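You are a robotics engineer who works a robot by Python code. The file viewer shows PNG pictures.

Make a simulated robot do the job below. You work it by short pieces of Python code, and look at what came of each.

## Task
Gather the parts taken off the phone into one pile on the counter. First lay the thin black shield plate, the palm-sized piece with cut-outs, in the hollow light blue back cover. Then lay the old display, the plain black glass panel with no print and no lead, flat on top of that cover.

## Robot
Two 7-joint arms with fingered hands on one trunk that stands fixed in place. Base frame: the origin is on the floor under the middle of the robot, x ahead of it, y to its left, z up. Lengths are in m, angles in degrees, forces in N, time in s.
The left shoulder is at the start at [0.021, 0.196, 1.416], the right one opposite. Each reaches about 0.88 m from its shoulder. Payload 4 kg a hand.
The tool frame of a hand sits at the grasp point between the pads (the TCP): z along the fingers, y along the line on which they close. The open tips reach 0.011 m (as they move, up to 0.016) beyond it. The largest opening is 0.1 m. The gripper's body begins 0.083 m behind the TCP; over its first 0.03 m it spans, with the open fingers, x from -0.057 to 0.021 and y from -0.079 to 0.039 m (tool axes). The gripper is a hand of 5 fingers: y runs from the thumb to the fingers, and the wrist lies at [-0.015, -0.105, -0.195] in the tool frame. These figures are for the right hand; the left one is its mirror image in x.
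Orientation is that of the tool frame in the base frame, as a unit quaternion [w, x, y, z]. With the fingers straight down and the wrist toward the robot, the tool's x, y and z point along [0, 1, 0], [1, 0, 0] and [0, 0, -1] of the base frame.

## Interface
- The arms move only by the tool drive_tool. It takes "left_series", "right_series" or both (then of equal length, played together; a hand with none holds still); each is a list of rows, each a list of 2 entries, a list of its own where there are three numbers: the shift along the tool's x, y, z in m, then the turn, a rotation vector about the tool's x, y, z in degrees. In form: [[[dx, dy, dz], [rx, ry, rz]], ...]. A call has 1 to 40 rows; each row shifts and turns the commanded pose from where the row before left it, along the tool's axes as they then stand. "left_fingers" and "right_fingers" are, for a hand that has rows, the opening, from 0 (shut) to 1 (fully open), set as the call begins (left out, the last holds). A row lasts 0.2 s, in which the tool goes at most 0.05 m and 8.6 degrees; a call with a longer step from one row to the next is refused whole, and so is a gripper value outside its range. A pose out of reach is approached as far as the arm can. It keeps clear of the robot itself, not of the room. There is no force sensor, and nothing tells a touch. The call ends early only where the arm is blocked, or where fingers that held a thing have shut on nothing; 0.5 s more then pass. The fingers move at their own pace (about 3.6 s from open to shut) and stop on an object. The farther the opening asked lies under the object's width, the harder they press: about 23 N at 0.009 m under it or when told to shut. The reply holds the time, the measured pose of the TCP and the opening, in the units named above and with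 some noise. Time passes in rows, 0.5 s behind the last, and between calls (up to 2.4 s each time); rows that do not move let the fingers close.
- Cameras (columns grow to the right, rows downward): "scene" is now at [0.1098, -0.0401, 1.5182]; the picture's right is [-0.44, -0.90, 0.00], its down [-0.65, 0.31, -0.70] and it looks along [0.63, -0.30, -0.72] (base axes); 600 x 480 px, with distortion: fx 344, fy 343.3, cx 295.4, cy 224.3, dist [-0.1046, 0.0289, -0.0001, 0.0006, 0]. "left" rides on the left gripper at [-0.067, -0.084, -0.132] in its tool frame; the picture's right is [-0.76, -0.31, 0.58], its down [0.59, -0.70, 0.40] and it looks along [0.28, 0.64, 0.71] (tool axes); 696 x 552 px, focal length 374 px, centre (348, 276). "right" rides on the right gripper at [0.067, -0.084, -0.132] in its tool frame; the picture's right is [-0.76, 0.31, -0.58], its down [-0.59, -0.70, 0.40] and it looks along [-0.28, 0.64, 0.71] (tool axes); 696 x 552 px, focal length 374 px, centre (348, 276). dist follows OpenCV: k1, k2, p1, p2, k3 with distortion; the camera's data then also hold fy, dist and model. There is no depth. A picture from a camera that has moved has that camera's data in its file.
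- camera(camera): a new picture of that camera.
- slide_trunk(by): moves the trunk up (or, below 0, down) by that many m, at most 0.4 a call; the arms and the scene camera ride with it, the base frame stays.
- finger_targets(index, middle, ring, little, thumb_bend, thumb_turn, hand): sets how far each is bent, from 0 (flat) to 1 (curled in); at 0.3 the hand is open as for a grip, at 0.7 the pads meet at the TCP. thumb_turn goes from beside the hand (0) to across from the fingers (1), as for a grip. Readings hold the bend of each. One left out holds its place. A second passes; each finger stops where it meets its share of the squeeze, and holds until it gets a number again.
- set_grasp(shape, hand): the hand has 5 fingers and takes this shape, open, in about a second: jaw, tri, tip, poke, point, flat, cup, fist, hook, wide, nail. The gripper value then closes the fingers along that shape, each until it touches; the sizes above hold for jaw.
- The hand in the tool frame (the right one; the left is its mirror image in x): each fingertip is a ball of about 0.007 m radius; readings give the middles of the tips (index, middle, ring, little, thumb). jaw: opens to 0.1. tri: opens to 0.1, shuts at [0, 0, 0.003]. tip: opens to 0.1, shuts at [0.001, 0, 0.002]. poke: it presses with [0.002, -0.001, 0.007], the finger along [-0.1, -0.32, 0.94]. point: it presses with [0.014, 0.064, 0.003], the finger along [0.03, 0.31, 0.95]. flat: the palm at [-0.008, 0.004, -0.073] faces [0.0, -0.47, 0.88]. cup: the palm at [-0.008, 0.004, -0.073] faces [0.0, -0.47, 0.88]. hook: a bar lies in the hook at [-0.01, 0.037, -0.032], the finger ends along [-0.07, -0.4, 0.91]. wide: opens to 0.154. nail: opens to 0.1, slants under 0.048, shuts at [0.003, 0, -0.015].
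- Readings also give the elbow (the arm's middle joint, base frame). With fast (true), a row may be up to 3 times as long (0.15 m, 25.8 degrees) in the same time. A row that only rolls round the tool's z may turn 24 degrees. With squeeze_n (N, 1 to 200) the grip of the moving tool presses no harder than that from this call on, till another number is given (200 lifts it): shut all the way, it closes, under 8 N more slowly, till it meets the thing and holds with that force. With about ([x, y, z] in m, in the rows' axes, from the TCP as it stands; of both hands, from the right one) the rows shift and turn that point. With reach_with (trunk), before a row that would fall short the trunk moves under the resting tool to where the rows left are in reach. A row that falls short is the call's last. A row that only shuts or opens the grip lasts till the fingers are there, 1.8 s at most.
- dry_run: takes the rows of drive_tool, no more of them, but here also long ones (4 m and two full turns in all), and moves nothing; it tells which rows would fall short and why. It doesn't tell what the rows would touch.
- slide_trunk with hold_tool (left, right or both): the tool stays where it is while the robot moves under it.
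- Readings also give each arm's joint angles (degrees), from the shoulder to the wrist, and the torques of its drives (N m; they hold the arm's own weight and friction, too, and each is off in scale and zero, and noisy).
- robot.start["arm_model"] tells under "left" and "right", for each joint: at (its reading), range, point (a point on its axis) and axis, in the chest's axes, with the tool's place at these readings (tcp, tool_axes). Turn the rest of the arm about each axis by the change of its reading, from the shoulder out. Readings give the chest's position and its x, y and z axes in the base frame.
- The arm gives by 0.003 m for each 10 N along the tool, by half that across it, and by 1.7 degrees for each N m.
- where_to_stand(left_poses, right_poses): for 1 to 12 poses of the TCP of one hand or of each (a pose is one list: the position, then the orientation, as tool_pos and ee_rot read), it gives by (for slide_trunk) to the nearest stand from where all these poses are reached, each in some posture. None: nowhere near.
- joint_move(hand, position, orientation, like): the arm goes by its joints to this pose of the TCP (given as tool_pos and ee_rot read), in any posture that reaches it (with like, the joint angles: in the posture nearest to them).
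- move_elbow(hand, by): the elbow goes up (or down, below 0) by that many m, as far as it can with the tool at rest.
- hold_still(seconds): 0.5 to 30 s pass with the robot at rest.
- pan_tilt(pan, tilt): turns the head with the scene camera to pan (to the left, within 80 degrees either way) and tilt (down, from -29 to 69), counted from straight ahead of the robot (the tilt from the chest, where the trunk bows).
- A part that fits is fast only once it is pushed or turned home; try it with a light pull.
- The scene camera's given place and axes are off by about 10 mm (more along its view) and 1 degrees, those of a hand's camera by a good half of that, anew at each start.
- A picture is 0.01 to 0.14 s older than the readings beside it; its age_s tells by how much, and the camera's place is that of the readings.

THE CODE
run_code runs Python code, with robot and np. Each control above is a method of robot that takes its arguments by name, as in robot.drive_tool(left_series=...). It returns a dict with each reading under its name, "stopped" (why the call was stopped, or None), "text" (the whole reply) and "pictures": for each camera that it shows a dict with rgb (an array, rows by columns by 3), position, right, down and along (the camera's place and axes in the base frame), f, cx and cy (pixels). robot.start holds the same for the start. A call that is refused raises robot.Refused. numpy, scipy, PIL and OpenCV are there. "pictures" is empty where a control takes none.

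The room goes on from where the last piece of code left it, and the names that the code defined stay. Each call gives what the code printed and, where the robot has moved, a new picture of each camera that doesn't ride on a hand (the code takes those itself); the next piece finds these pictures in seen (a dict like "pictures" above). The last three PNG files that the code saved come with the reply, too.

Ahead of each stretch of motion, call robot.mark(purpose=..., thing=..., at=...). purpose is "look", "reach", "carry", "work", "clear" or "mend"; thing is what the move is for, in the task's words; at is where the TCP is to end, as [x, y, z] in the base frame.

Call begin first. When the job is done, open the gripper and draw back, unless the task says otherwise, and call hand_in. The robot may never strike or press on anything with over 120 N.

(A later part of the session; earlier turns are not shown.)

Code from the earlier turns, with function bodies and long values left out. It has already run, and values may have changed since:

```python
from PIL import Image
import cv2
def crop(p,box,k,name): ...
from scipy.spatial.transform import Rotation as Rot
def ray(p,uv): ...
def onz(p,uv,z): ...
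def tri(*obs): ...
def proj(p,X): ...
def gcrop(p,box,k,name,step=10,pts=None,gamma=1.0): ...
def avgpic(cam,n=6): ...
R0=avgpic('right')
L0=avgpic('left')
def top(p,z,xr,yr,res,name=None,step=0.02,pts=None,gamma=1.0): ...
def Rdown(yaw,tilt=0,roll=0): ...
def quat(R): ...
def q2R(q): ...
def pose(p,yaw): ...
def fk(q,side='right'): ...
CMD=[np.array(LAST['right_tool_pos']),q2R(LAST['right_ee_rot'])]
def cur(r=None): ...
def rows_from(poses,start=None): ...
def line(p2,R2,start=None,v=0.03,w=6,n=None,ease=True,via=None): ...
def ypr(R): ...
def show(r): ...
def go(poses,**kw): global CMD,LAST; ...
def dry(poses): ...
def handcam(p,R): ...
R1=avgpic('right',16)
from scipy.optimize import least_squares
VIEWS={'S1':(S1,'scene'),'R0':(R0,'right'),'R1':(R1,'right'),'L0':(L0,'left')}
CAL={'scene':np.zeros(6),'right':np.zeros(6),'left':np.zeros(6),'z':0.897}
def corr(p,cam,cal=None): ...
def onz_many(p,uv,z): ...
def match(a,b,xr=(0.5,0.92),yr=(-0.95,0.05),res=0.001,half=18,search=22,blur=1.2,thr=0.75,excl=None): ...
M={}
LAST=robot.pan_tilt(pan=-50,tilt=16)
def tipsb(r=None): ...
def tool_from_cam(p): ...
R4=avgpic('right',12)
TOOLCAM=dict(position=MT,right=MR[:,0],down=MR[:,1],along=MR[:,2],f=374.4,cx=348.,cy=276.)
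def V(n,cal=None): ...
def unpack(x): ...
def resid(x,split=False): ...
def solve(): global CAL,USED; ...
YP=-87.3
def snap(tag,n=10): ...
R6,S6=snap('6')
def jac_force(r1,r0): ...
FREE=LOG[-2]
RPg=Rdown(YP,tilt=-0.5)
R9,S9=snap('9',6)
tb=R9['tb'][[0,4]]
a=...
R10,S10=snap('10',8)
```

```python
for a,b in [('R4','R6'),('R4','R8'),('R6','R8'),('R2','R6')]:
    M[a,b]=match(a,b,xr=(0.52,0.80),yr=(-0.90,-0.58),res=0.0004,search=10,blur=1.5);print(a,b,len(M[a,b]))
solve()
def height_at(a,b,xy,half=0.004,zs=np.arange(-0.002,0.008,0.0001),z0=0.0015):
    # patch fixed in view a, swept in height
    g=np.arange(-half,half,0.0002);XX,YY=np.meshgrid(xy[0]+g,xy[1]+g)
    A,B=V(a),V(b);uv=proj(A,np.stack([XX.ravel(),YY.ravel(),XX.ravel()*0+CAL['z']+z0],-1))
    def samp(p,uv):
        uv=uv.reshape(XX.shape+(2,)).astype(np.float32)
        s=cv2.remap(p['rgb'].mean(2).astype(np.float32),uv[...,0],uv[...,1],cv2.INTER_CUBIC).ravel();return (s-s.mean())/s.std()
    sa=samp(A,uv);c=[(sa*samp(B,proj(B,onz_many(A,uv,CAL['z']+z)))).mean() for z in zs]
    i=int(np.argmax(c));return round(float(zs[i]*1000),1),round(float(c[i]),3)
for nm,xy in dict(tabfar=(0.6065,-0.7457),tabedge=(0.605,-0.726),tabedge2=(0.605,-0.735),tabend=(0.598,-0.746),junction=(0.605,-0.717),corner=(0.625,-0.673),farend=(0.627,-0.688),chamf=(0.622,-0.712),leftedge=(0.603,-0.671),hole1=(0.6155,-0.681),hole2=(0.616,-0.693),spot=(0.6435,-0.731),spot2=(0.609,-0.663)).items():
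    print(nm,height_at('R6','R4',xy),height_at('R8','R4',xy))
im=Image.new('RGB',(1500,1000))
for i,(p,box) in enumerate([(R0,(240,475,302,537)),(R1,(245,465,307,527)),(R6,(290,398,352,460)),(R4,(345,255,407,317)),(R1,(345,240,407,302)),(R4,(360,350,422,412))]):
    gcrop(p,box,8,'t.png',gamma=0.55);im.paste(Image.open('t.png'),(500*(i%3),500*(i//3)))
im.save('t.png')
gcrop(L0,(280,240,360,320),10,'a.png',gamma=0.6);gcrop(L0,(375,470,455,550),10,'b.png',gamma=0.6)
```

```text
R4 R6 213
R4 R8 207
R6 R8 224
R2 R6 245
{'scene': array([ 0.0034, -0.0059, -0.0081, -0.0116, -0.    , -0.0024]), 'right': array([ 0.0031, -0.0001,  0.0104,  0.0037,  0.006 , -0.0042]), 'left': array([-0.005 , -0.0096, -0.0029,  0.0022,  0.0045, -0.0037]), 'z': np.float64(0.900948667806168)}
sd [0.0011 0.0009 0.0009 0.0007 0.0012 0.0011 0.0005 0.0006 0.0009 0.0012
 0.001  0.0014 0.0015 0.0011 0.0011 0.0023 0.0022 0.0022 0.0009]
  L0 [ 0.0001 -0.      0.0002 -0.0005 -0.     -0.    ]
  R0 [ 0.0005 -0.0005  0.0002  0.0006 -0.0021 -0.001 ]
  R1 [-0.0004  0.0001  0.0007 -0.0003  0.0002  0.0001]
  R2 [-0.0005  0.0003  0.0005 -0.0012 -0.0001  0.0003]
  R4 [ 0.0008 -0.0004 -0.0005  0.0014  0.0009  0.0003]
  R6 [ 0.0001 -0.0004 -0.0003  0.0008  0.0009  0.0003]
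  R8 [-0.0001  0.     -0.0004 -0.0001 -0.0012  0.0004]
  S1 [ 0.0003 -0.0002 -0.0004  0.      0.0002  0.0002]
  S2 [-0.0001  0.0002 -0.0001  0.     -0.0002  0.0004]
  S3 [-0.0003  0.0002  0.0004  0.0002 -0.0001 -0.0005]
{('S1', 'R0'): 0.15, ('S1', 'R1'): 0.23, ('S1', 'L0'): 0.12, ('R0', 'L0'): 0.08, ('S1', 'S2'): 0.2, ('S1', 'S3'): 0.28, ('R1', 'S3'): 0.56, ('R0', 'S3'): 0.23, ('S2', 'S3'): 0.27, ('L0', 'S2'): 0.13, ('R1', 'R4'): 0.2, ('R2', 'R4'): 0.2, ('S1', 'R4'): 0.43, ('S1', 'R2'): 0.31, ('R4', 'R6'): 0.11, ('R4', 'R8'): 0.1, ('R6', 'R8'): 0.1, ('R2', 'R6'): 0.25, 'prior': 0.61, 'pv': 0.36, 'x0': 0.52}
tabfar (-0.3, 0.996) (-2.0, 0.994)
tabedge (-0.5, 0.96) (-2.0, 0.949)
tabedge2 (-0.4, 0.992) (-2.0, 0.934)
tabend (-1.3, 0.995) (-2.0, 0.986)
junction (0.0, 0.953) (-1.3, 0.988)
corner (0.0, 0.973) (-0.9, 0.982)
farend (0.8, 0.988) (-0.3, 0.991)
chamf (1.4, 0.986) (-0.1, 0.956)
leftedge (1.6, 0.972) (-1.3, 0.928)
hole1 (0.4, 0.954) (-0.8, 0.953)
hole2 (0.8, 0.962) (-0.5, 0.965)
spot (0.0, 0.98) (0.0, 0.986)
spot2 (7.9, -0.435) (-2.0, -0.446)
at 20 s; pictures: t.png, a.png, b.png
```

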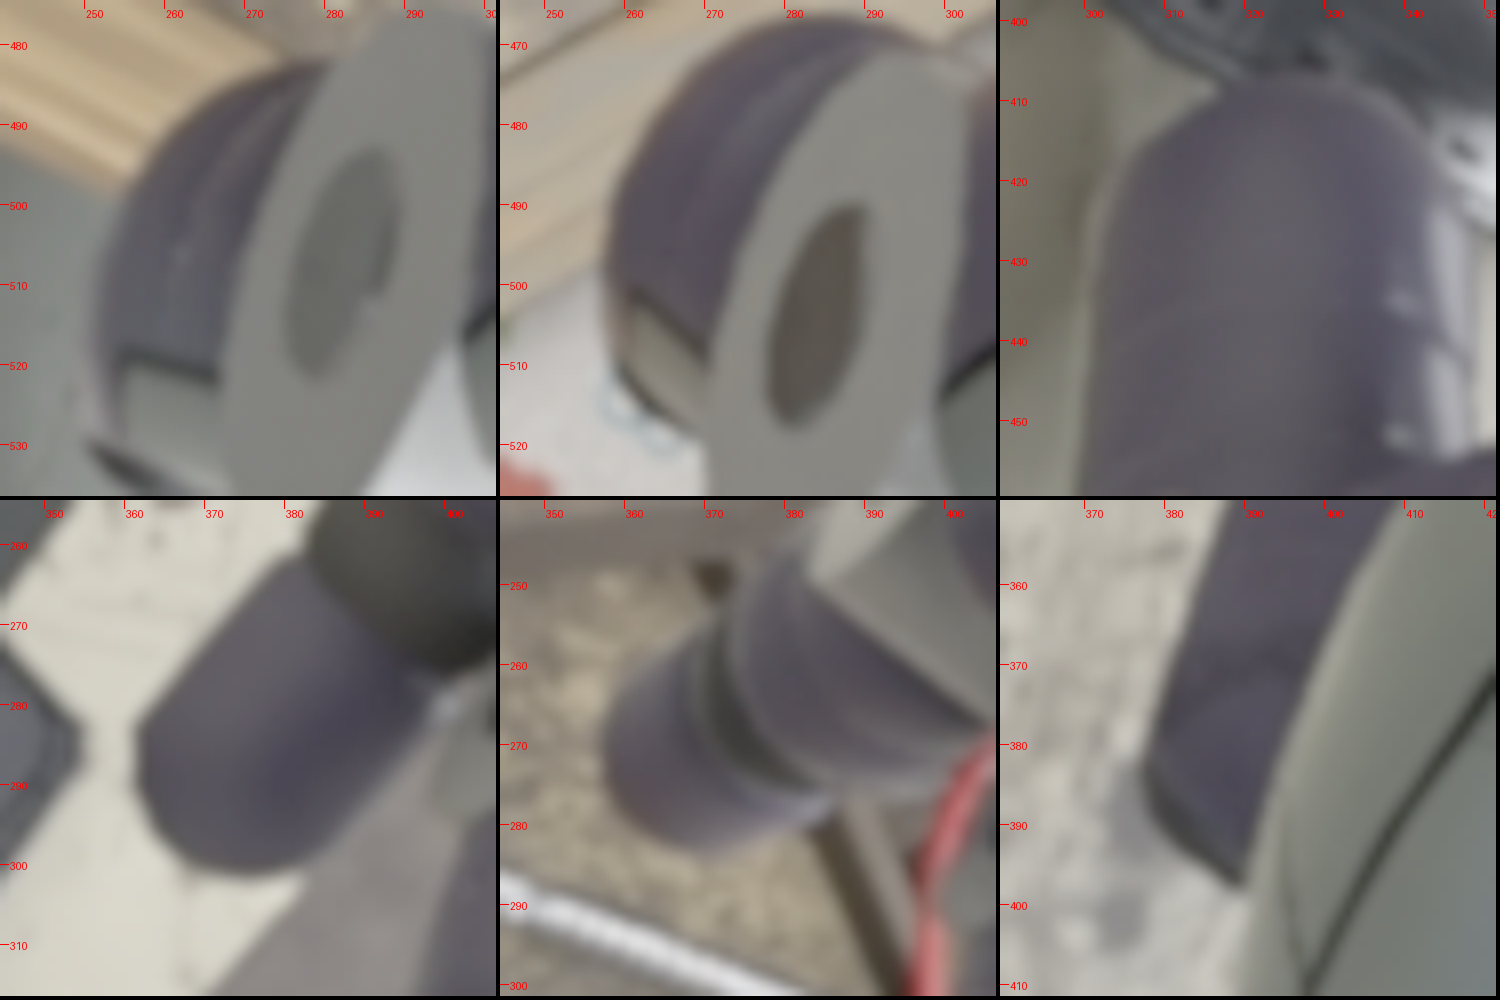

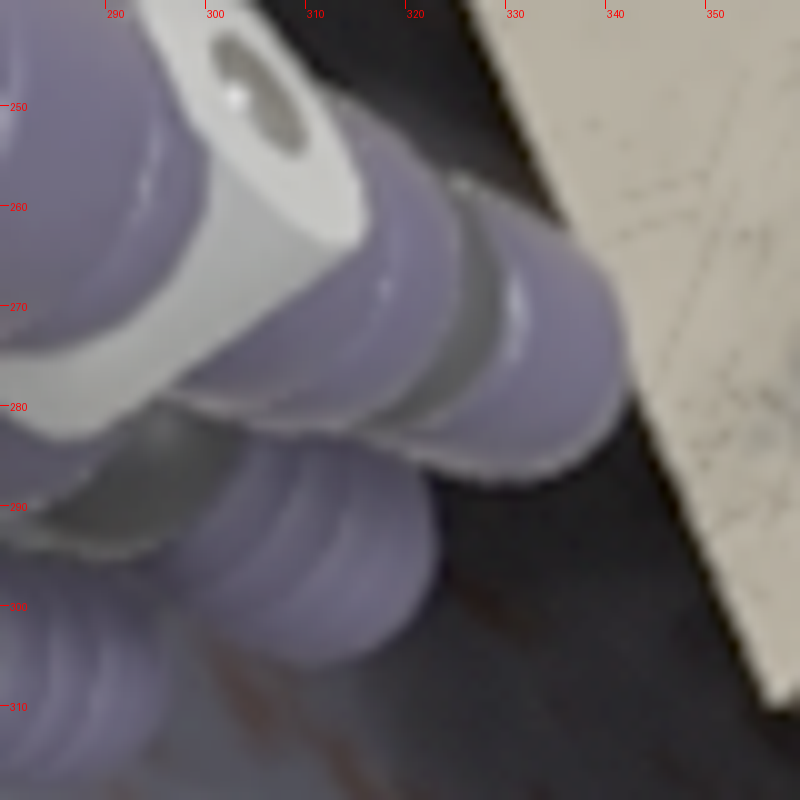

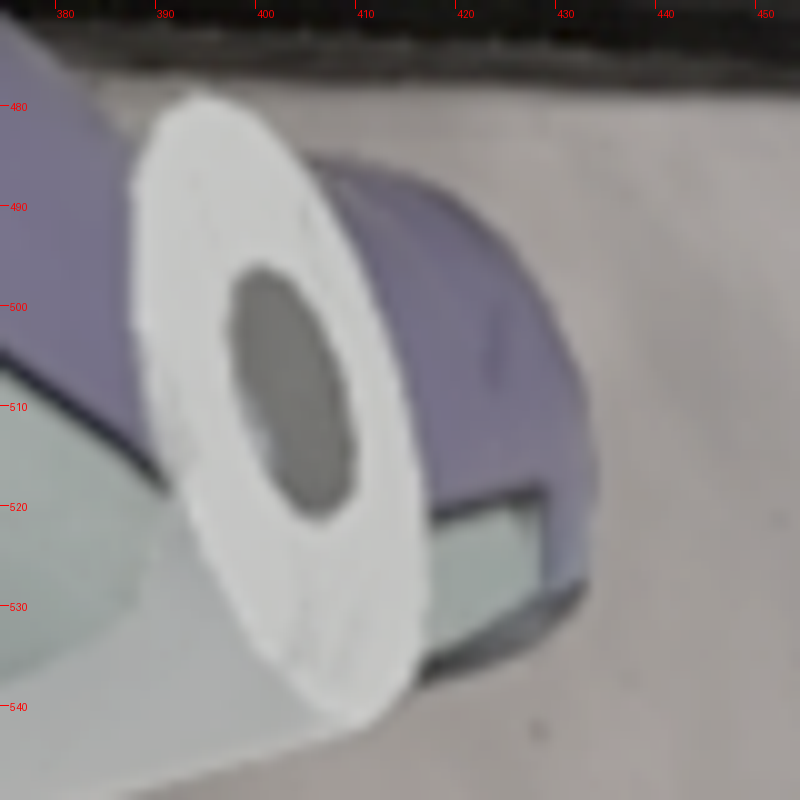

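```python
R11=avgpic('right',12);VIEWS['R11']=(R11,'right')
def register(n,ref='R4',xr=(0.52,0.80),yr=(-0.90,-0.58),res=0.0004,search=12):
    m=match(ref,n,xr=xr,yr=yr,res=res,search=search,blur=1.5)
    A=onz_many(V(ref),m[:,:2],CAL['z'])
    def f(c):
        CAL['pv'][n]=c; e=((proj(V(n),A)-m[:,2:])/0.3).ravel()
        return np.r_[np.sign(e)*np.sqrt(np.log1p(e*e)),c[:3]/0.001,c[3:]/0.003]
    s=least_squares(f,np.zeros(6),x_scale=0.001);CAL['pv'][n]=s.x;print(n,len(m),s.x,np.median(abs(s.fun)))
def toolpose(n):
    q=V(n);T=corr(TOOLCAM,'right');Mq=np.stack([q['right'],q['down'],q['along']],1);Mt=np.stack([T['right'],T['down'],T['along']],1)
    R=Rot.from_matrix(Mq@Mt.T).as_matrix();return q['position']-R@T['position'],R
for n in ['R7','R9','R11']: register(n)
TC=corr(TOOLCAM,'right')
def onx(uv,x):
    o,d=ray(TC,uv);return o+d*(x-o[0])/d[0]
for n in ['R6','R7','R8','R9','R11']:
    p,R=toolpose(n);print(n,p,ypr(R))
for n,i,d,t,k in [('R8',(374.5,288.5),(397,262),(324.5,430),(300.5,492)),('R9',(369.5,300.5),(392.5,271),(330,411),(300,469))]:
    p,R=toolpose(n)
    for nm,uv,x in [('idx',i,0.001),('dip',d,0.001),('thumb',t,0.001),('disc',k,0.011)]:
        q=onx(uv,x);print(n,nm,q,p+R@q-[0,0,CAL['z']])
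top(V('R11'),CAL['z']+0.001,(0.53,0.65),(-0.78,-0.64),0.00015,'a.png',step=0.01,gamma=0.7);
top(V('R9'),CAL['z']+0.001,(0.53,0.65),(-0.78,-0.64),0.00015,'c.png',step=0.01,gamma=0.7);
gcrop(R11,(220,250,420,450),6,'b.png',gamma=0.55)
```

```text
R7 217 [-0.0005 -0.0007  0.0002 -0.0016 -0.0017  0.0013] 0.12406245998698442
R9 212 [-0.0007  0.0003 -0.0002 -0.0005 -0.001   0.0004] 0.11722068929178597
R11 231 [-0.001   0.001  -0.0008 -0.0033 -0.0006 -0.0005] 0.11570627486111465
R6 [ 0.5888 -0.6957  0.9035] (np.float64(-87.21010341732665), array([ 0.003 , -0.0046, -1.    ]))
R7 [ 0.5902 -0.6959  0.8973] (np.float64(-87.17739911756128), array([ 0.004, -0.006, -1.   ]))
R8 [ 0.5902 -0.6955  0.8973] (np.float64(-87.12980985902315), array([ 0.0044, -0.0079, -1.    ]))
R9 [ 0.5893 -0.6953  0.8953] (np.float64(-87.12567576296671), array([-0.0031, -0.0135, -0.9999]))
R11 [ 0.5895 -0.6961  0.9104] (np.float64(-87.14653928687768), array([-0.0037, -0.0127, -0.9999]))
R8 idx [ 0.001   0.032  -0.0115] [ 0.5927 -0.7273  0.0081]
R8 dip [ 0.001   0.0423 -0.0231] [ 0.5932 -0.7375  0.0198]
R8 thumb [ 0.001  -0.034  -0.0121] [ 0.5894 -0.6613  0.0082]
R8 disc [ 0.011  -0.0572 -0.03  ] [ 0.5982 -0.6375  0.0259]
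R9 idx [ 0.001   0.025  -0.0109] [ 0.5916 -0.72    0.0056]
R9 dip [ 0.001   0.0373 -0.0219] [ 0.5922 -0.7322  0.0167]
R9 thumb [ 0.001  -0.0271 -0.0112] [ 0.589  -0.6681  0.0052]
R9 disc [ 0.011  -0.0514 -0.0251] [ 0.5978 -0.6431  0.0188]
at 20 s; pictures: a.png, c.png, b.png
```

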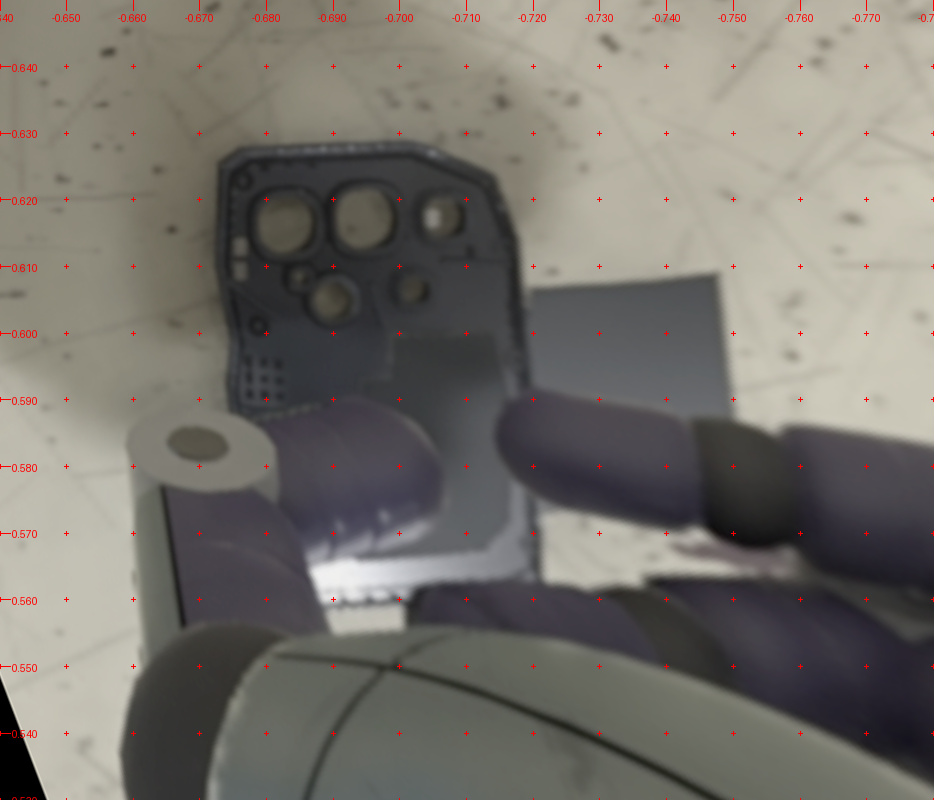

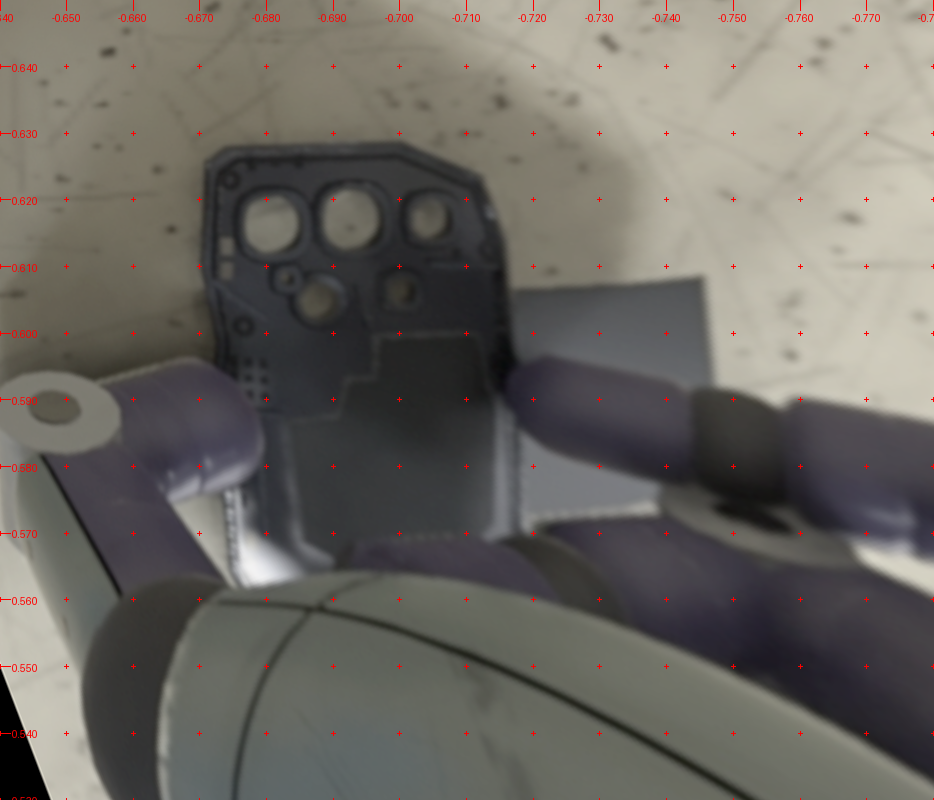

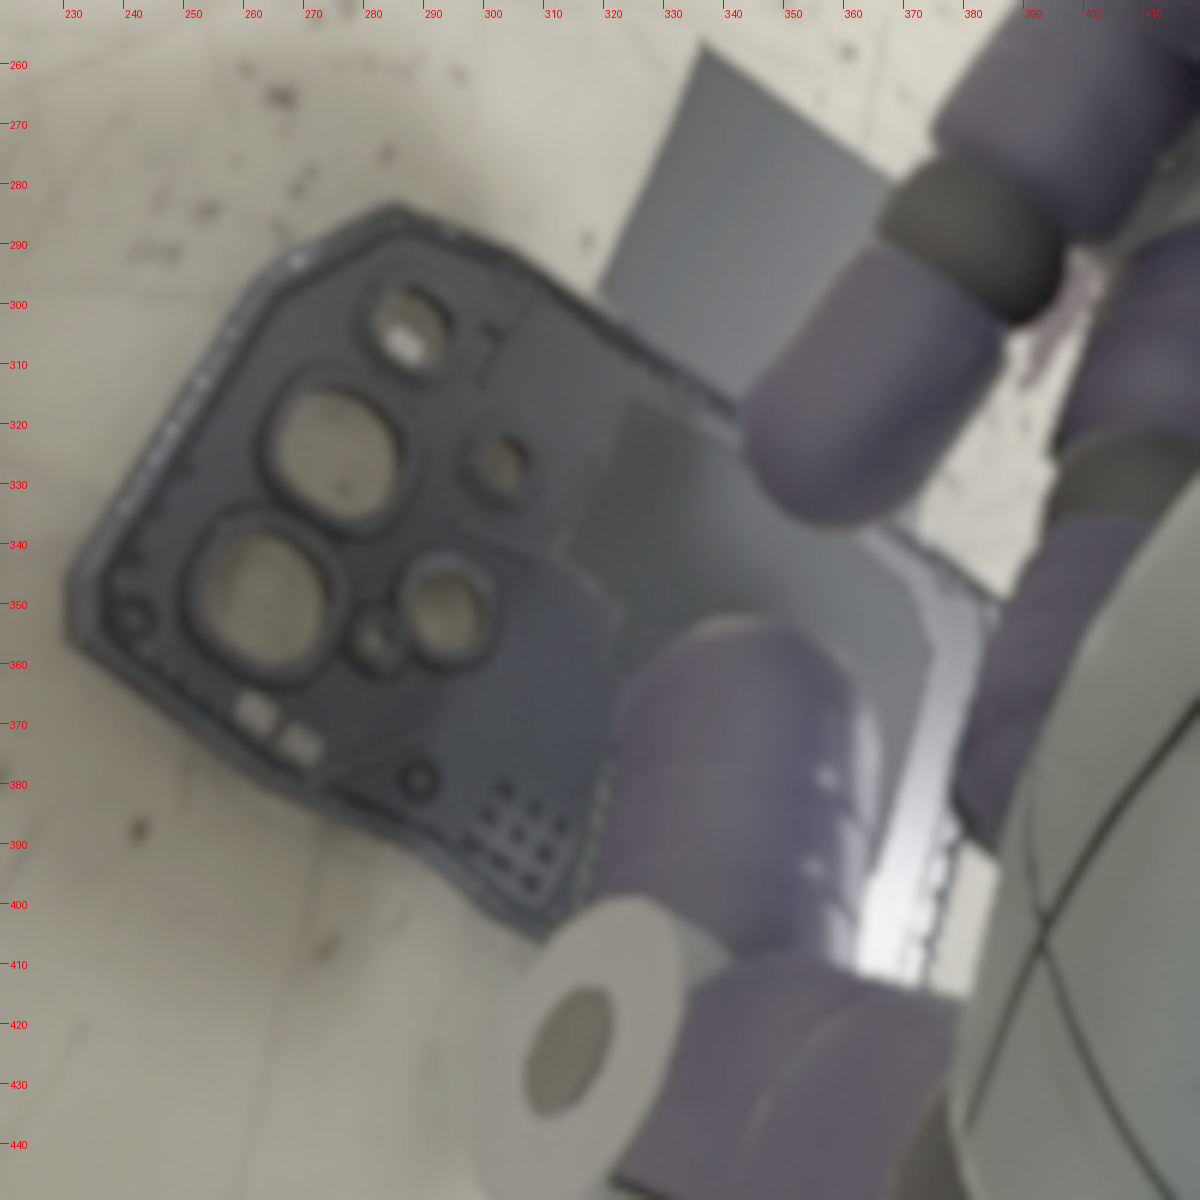

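```python
CMD=list(toolpose('R11'))
RP2=Rdown(-87.6,tilt=0.15)
G=np.array([0.6122,-0.6963,0.9005])
robot.mark(purpose='mend',thing='thin black shield plate',at=[0.612,-0.696,0.895])
go(line(G,RP2,n=10,via=[0.611,-0.6963,0.911]),right_fingers=0.52,squeeze_n=10)
R12,S12=snap('12',6);register('R12');p,R=toolpose('R12');print(p,ypr(R))
tb=p+R12['tips'][[0,4]]@R.T;print(tb)
gcrop(R12,(250,230,460,520),4,'b.png',gamma=0.6)
top(V('R12'),CAL['z']+0.001,(0.54,0.66),(-0.78,-0.64),0.00015,'a.png',step=0.01,gamma=0.7,pts=tb);
```

```text
t 22.1 stopped None pos [ 0.612  -0.6975  0.9011] yaw/z (np.float64(-87.70846516361793), array([-0.0001,  0.004 , -1.    ])) gap 0.0518
 tips tool [ 0.0006  0.0334 -0.0103] [ 0.     -0.0332 -0.0125]  base [ 0.6139 -0.7309  0.9113] [ 0.6107 -0.6644  0.9137]
 q [-53.1, 135.9, 23.3, 28.8, 107.0, -68.8, 67.1] tq [16.17, 6.91, 1.39, -5.04, -0.77, 0.4, 0.26] elbow [0.3237, -0.4266, 1.0921] bend [0.55, 0.91, 0.94, 0.96, 0.38, 1.0]
 chest [0.0598, 0.0001, 1.0155] [0.9795, 0.0, -0.2017]  cmd [ 0.6122 -0.6963  0.9005]
cam-derived [ 0.6108 -0.6968  0.9006] (np.float64(-87.57171520650485), array([-0.0041,  0.002 , -1.    ]))
R12 219 [ 0.0008  0.0005 -0.     -0.0021 -0.0018  0.0003] 0.12399471322387053
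[ 0.6119 -0.6965  0.9006] (np.float64(-87.55304269882473), array([-0.0023, -0.    , -1.    ]))
[[ 0.6139 -0.7299  0.9109]
 [ 0.6105 -0.6634  0.9131]]
at 22 s; pictures: scene, b.png, a.png
```

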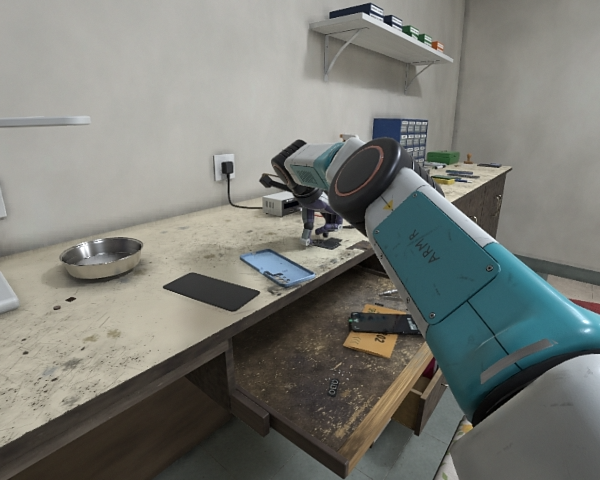

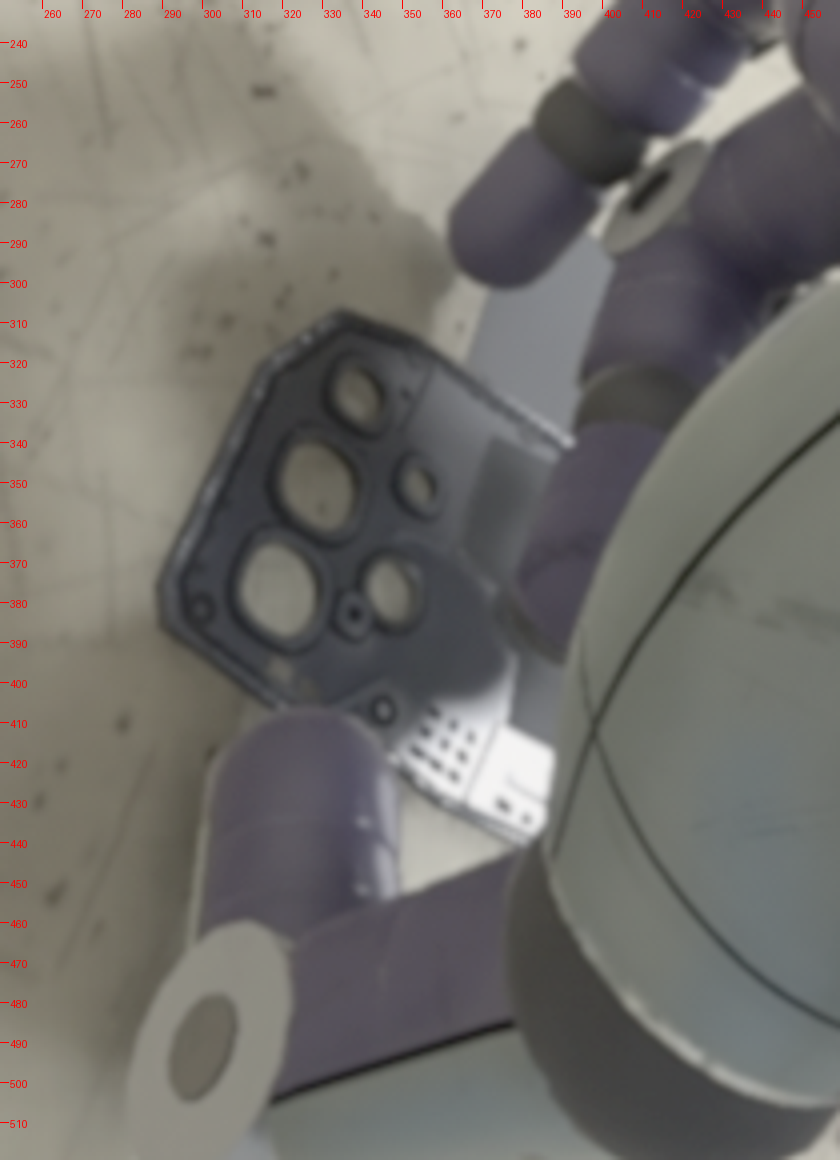

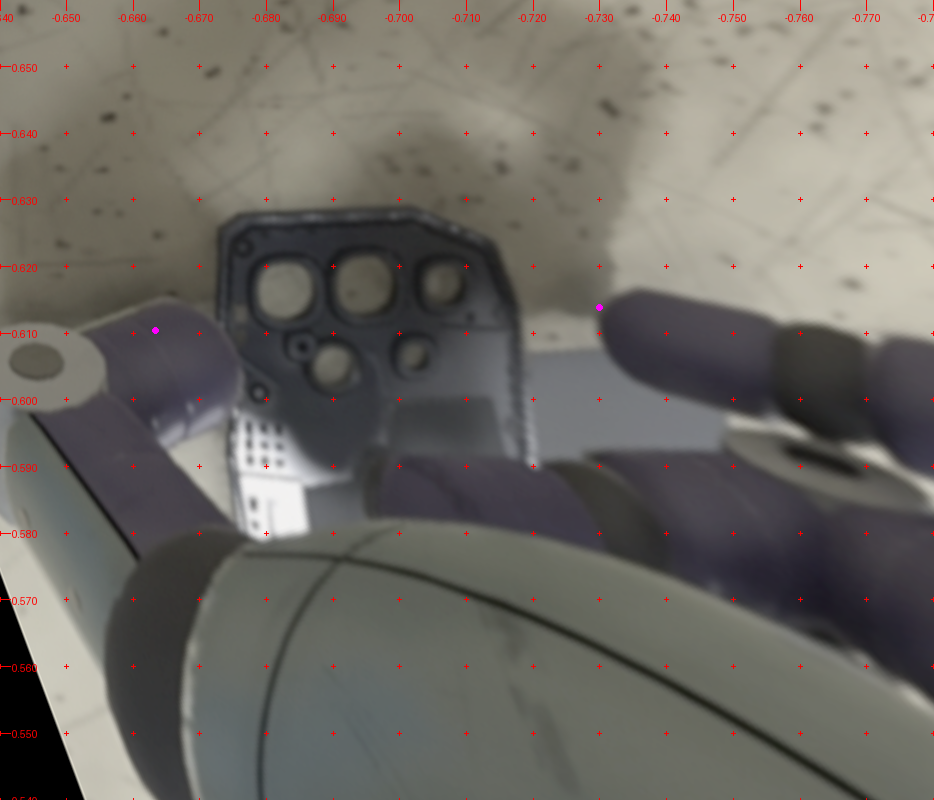

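```python
FREE=LAST
go(line(G+[0,0.0005,-0.006],RP2,n=2));jac_force(LAST,FREE)
g3=CMD[0]+[0,0,-0.0012]
go(line(g3,RP2,n=2)+[(g3,RP2)]*4,right_fingers=0,squeeze_n=10);jac_force(LAST,FREE)
R13,S13=snap('13',6);register('R13');p,R=toolpose('R13');print(p,ypr(R))
tb=p+R13['tips'][[0,4]]@R.T;print(tb)
gcrop(R13,(250,230,460,520),4,'b.png',gamma=0.6)
top(V('R13'),CAL['z']+0.001,(0.54,0.66),(-0.78,-0.64),0.00015,'a.png',step=0.01,gamma=0.7,pts=tb);
gcrop(S13,(280,195,370,265),10,'c.png')
```

```text
t 22.9 stopped None pos [ 0.6127 -0.6979  0.8969] yaw/z (np.float64(-87.70835986951818), array([-0.002, -0.002, -1.   ])) gap 0.0515
 tips tool [ 0.0003  0.0331 -0.0112] [ 0.     -0.0332 -0.0125]  base [ 0.6143 -0.7309  0.9082] [ 0.6114 -0.6647  0.9093]
 q [-53.1, 135.8, 23.2, 29.6, 106.7, -68.2, 67.9] tq [13.89, 7.13, 1.74, -4.24, -0.19, 0.23, 0.16] elbow [0.3198, -0.4289, 1.0967] bend [0.55, 0.91, 0.94, 0.96, 0.38, 1.0]
 chest [0.0595, 0.0003, 1.0156] [0.9795, -0.0001, -0.2013]  cmd [ 0.6122 -0.6958  0.8945]
Jz [ 0.5327  0.2141  0.0466 -0.3029 -0.0832  0.0507  0.0091] dtau [-2.28  0.22  0.35  0.8   0.58 -0.17 -0.1 ] F ext [-0.388  -1.3571  3.273 ]
t 25.2 stopped None pos [ 0.6124 -0.6982  0.8933] yaw/z (np.float64(-87.59404535109739), array([-0.002,  0.002, -1.   ])) gap 0.0363
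 tips tool [ 0.0023  0.0265 -0.0138] [ 0.0019 -0.0246 -0.0139]  base [ 0.6158 -0.7246  0.907 ] [ 0.6133 -0.6736  0.9072]
 q [-53.1, 135.7, 23.2, 29.9, 106.7, -68.1, 68.1] tq [14.73, 6.61, 1.41, -4.2, -0.37, 0.03, 0.2] elbow [0.3201, -0.4251, 1.0958] bend [0.65, 1.0, 1.0, 1.0, 0.46, 1.0]
 chest [0.0596, 0.0003, 1.0156] [0.9795, 0.0, -0.2015]  cmd [ 0.6122 -0.6958  0.8933]
Jz [ 0.5326  0.2138  0.048  -0.3026 -0.0829  0.0502  0.009 ] dtau [-1.44 -0.3   0.02  0.84  0.4  -0.37 -0.06] F ext [ 0.8298 -1.4182  2.3191]
cam-derived [ 0.6123 -0.6956  0.8963] (np.float64(-87.58423467062292), array([-0.003 , -0.0001, -1.    ]))
R13 200 [-0.0006 -0.0001 -0.0016 -0.0022 -0.0018  0.0017] 0.1696977698135048
[ 0.612  -0.696   0.8948] (np.float64(-87.4858088247876), array([-0.0013, -0.0023, -1.    ]))
[[ 0.6155 -0.7223  0.9086]
 [ 0.6129 -0.6713  0.9086]]
at 25 s; pictures: scene, b.png, a.png, c.png
```

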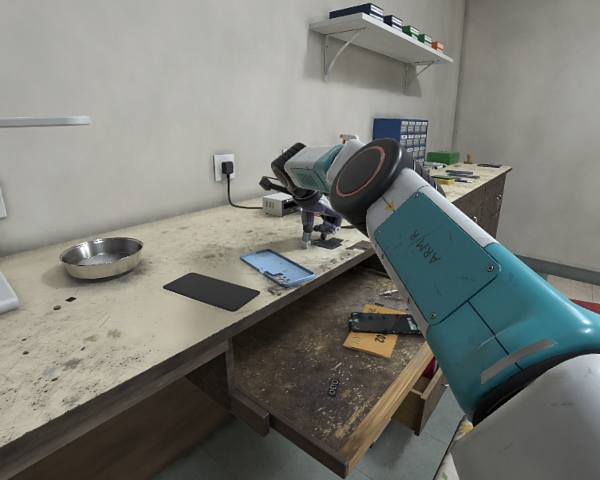

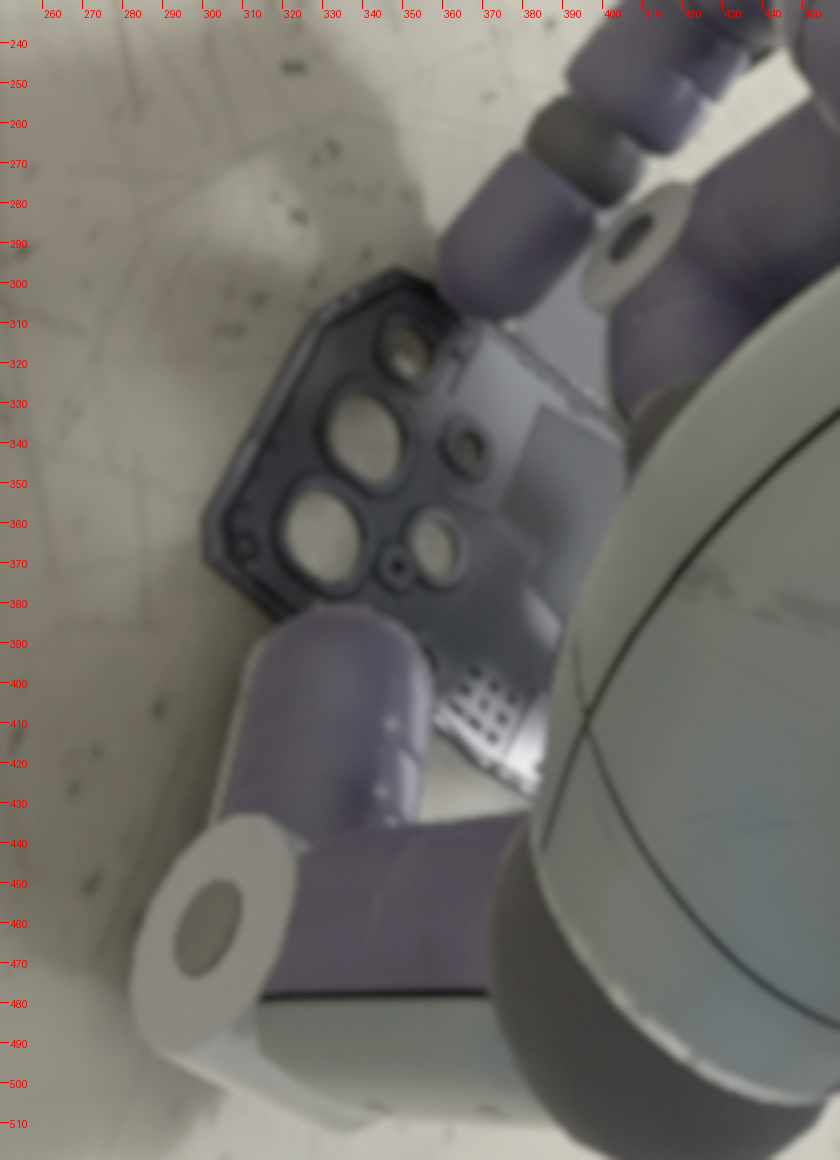

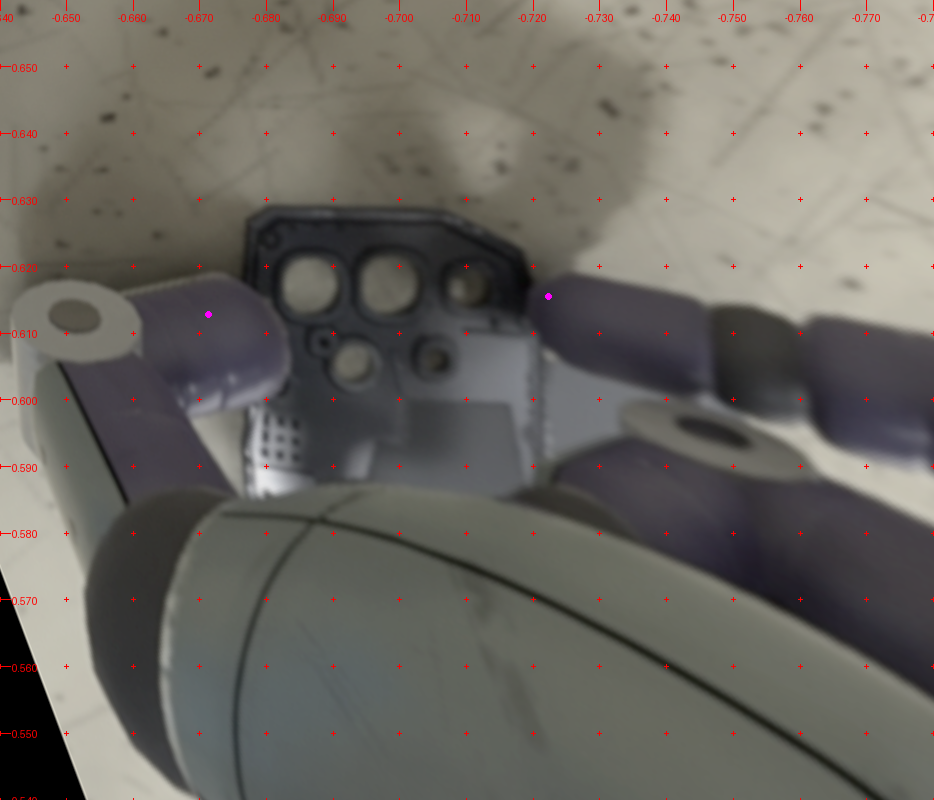

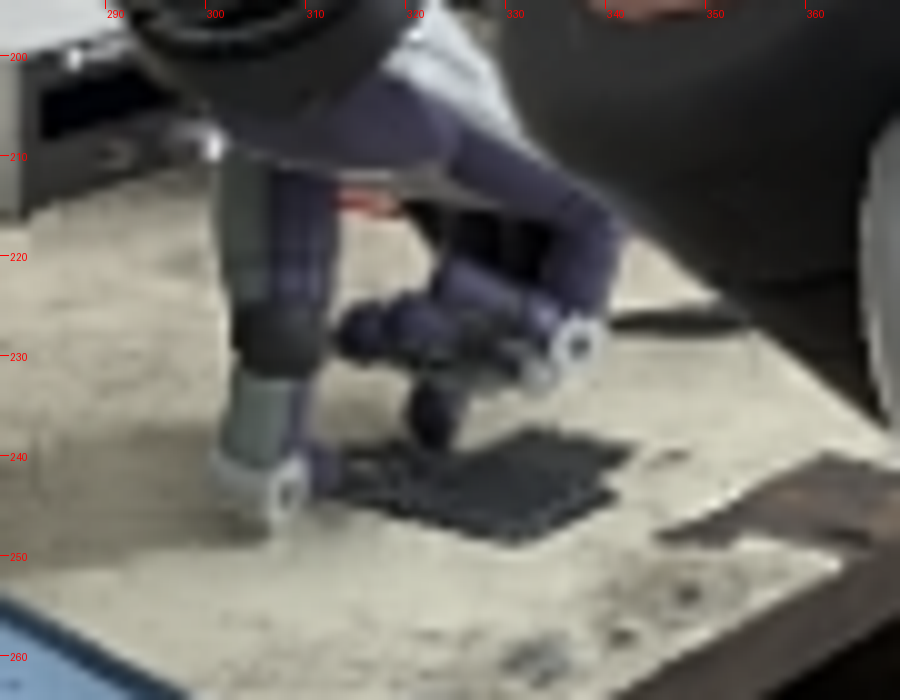

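```python
robot.mark(purpose='carry',thing='thin black shield plate',at=[0.60,-0.51,0.90])
b=CMD[0].copy()
go([(b+[0,0,dz],RP2) for dz in (0.001,0.0022,0.004,0.007,0.011,0.016)])
R14,S14=snap('14',6);register('R14');p,R=toolpose('R14');print(p,ypr(R))
gcrop(R14,(250,230,460,520),4,'b.png',gamma=0.6)
gcrop(S14,(280,195,370,265),10,'c.png')
```

```text
t 27.0 stopped None pos [ 0.6119 -0.697   0.9094] yaw/z (np.float64(-87.70869636263572), array([-0.0021,  0.004 , -1.    ])) gap 0.0363
 tips tool [ 0.0023  0.0265 -0.0138] [ 0.0019 -0.0246 -0.0139]  base [ 0.6153 -0.7234  0.9231] [ 0.6128 -0.6724  0.9234]
 q [-52.3, 136.1, 23.5, 28.5, 106.8, -69.6, 66.6] tq [16.1, 6.95, 1.43, -5.18, -0.72, 0.32, 0.24] elbow [0.3219, -0.4265, 1.1019] bend [0.65, 1.0, 1.0, 1.0, 0.46, 1.0]
 chest [0.0597, 0.0001, 1.0156] [0.9795, 0.0, -0.2016]  cmd [ 0.6122 -0.6958  0.9093]
cam-derived [ 0.612  -0.6957  0.9102] (np.float64(-87.49101791746162), array([-0.0015, -0.0001, -1.    ]))
R14 225 [-0.0007 -0.0002 -0.001  -0.0007 -0.0003 -0.0005] 0.1457947930357533
[ 0.6113 -0.6959  0.9092] (np.float64(-87.51788901848533), array([-0.0012, -0.0008, -1.    ]))
at 27 s; pictures: scene, b.png, c.png
```

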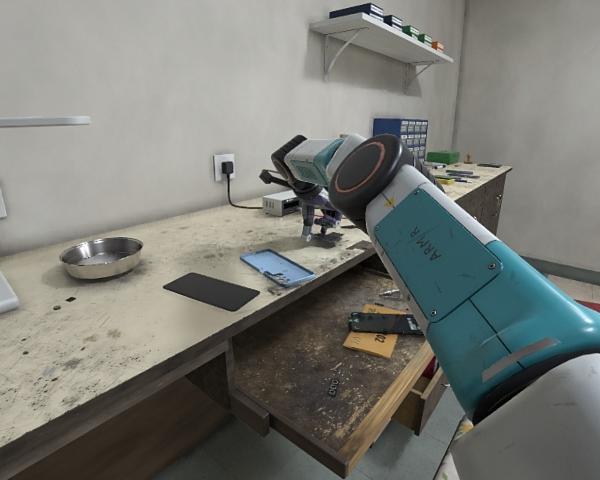

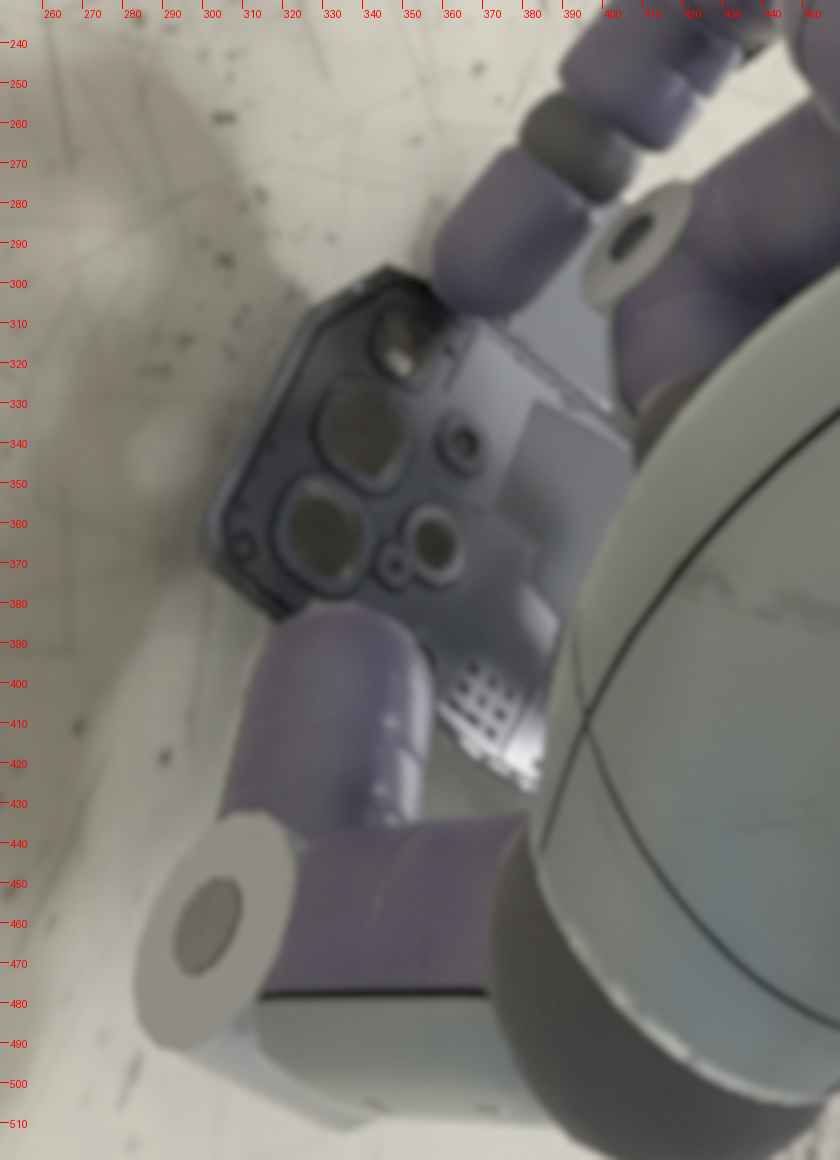

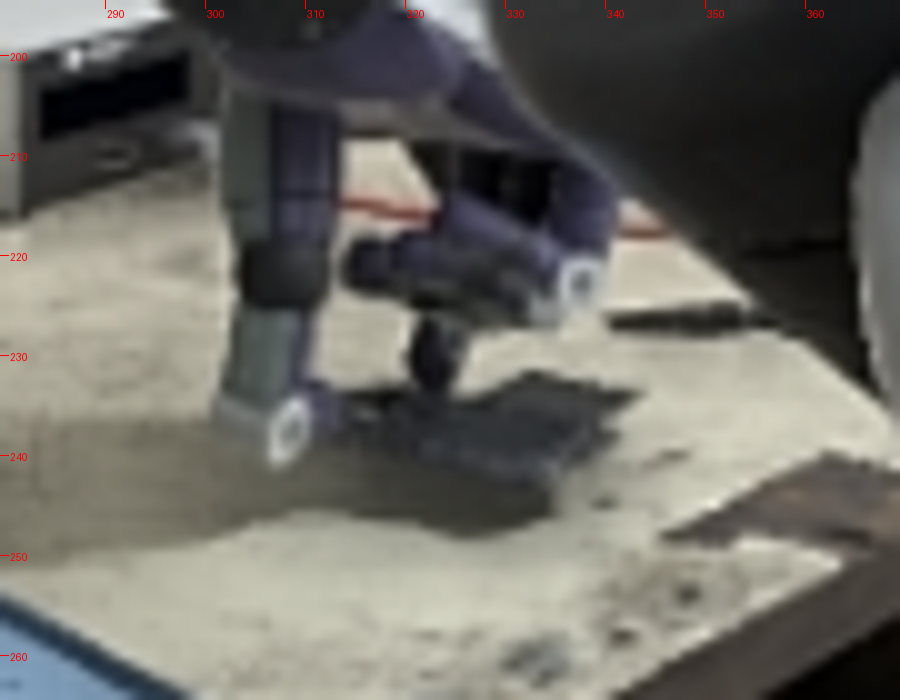

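```python
Z=CAL['z']
im=Image.new('RGB',(1560,1000))
for i,n in enumerate(['S1','R2','S3']):
    top(V(n),Z+0.008,(0.49,0.69),(-0.585,-0.465),0.00023,'t.png',step=0.02);im.paste(Image.open('t.png'),(520*i,0))
im.crop((0,0,1560,870)).save('t.png')
top(V('R4'),Z+0.0012,(0.53,0.65),(-0.78,-0.64),0.00015,'a.png',step=0.01,gamma=0.7);
top(V('R14'),Z+0.0012+0.0144,(0.53,0.65),(-0.78,-0.64),0.00015,'b.png',step=0.01,gamma=0.7);
```

```text
at 27 s; pictures: t.png, a.png, b.png
```

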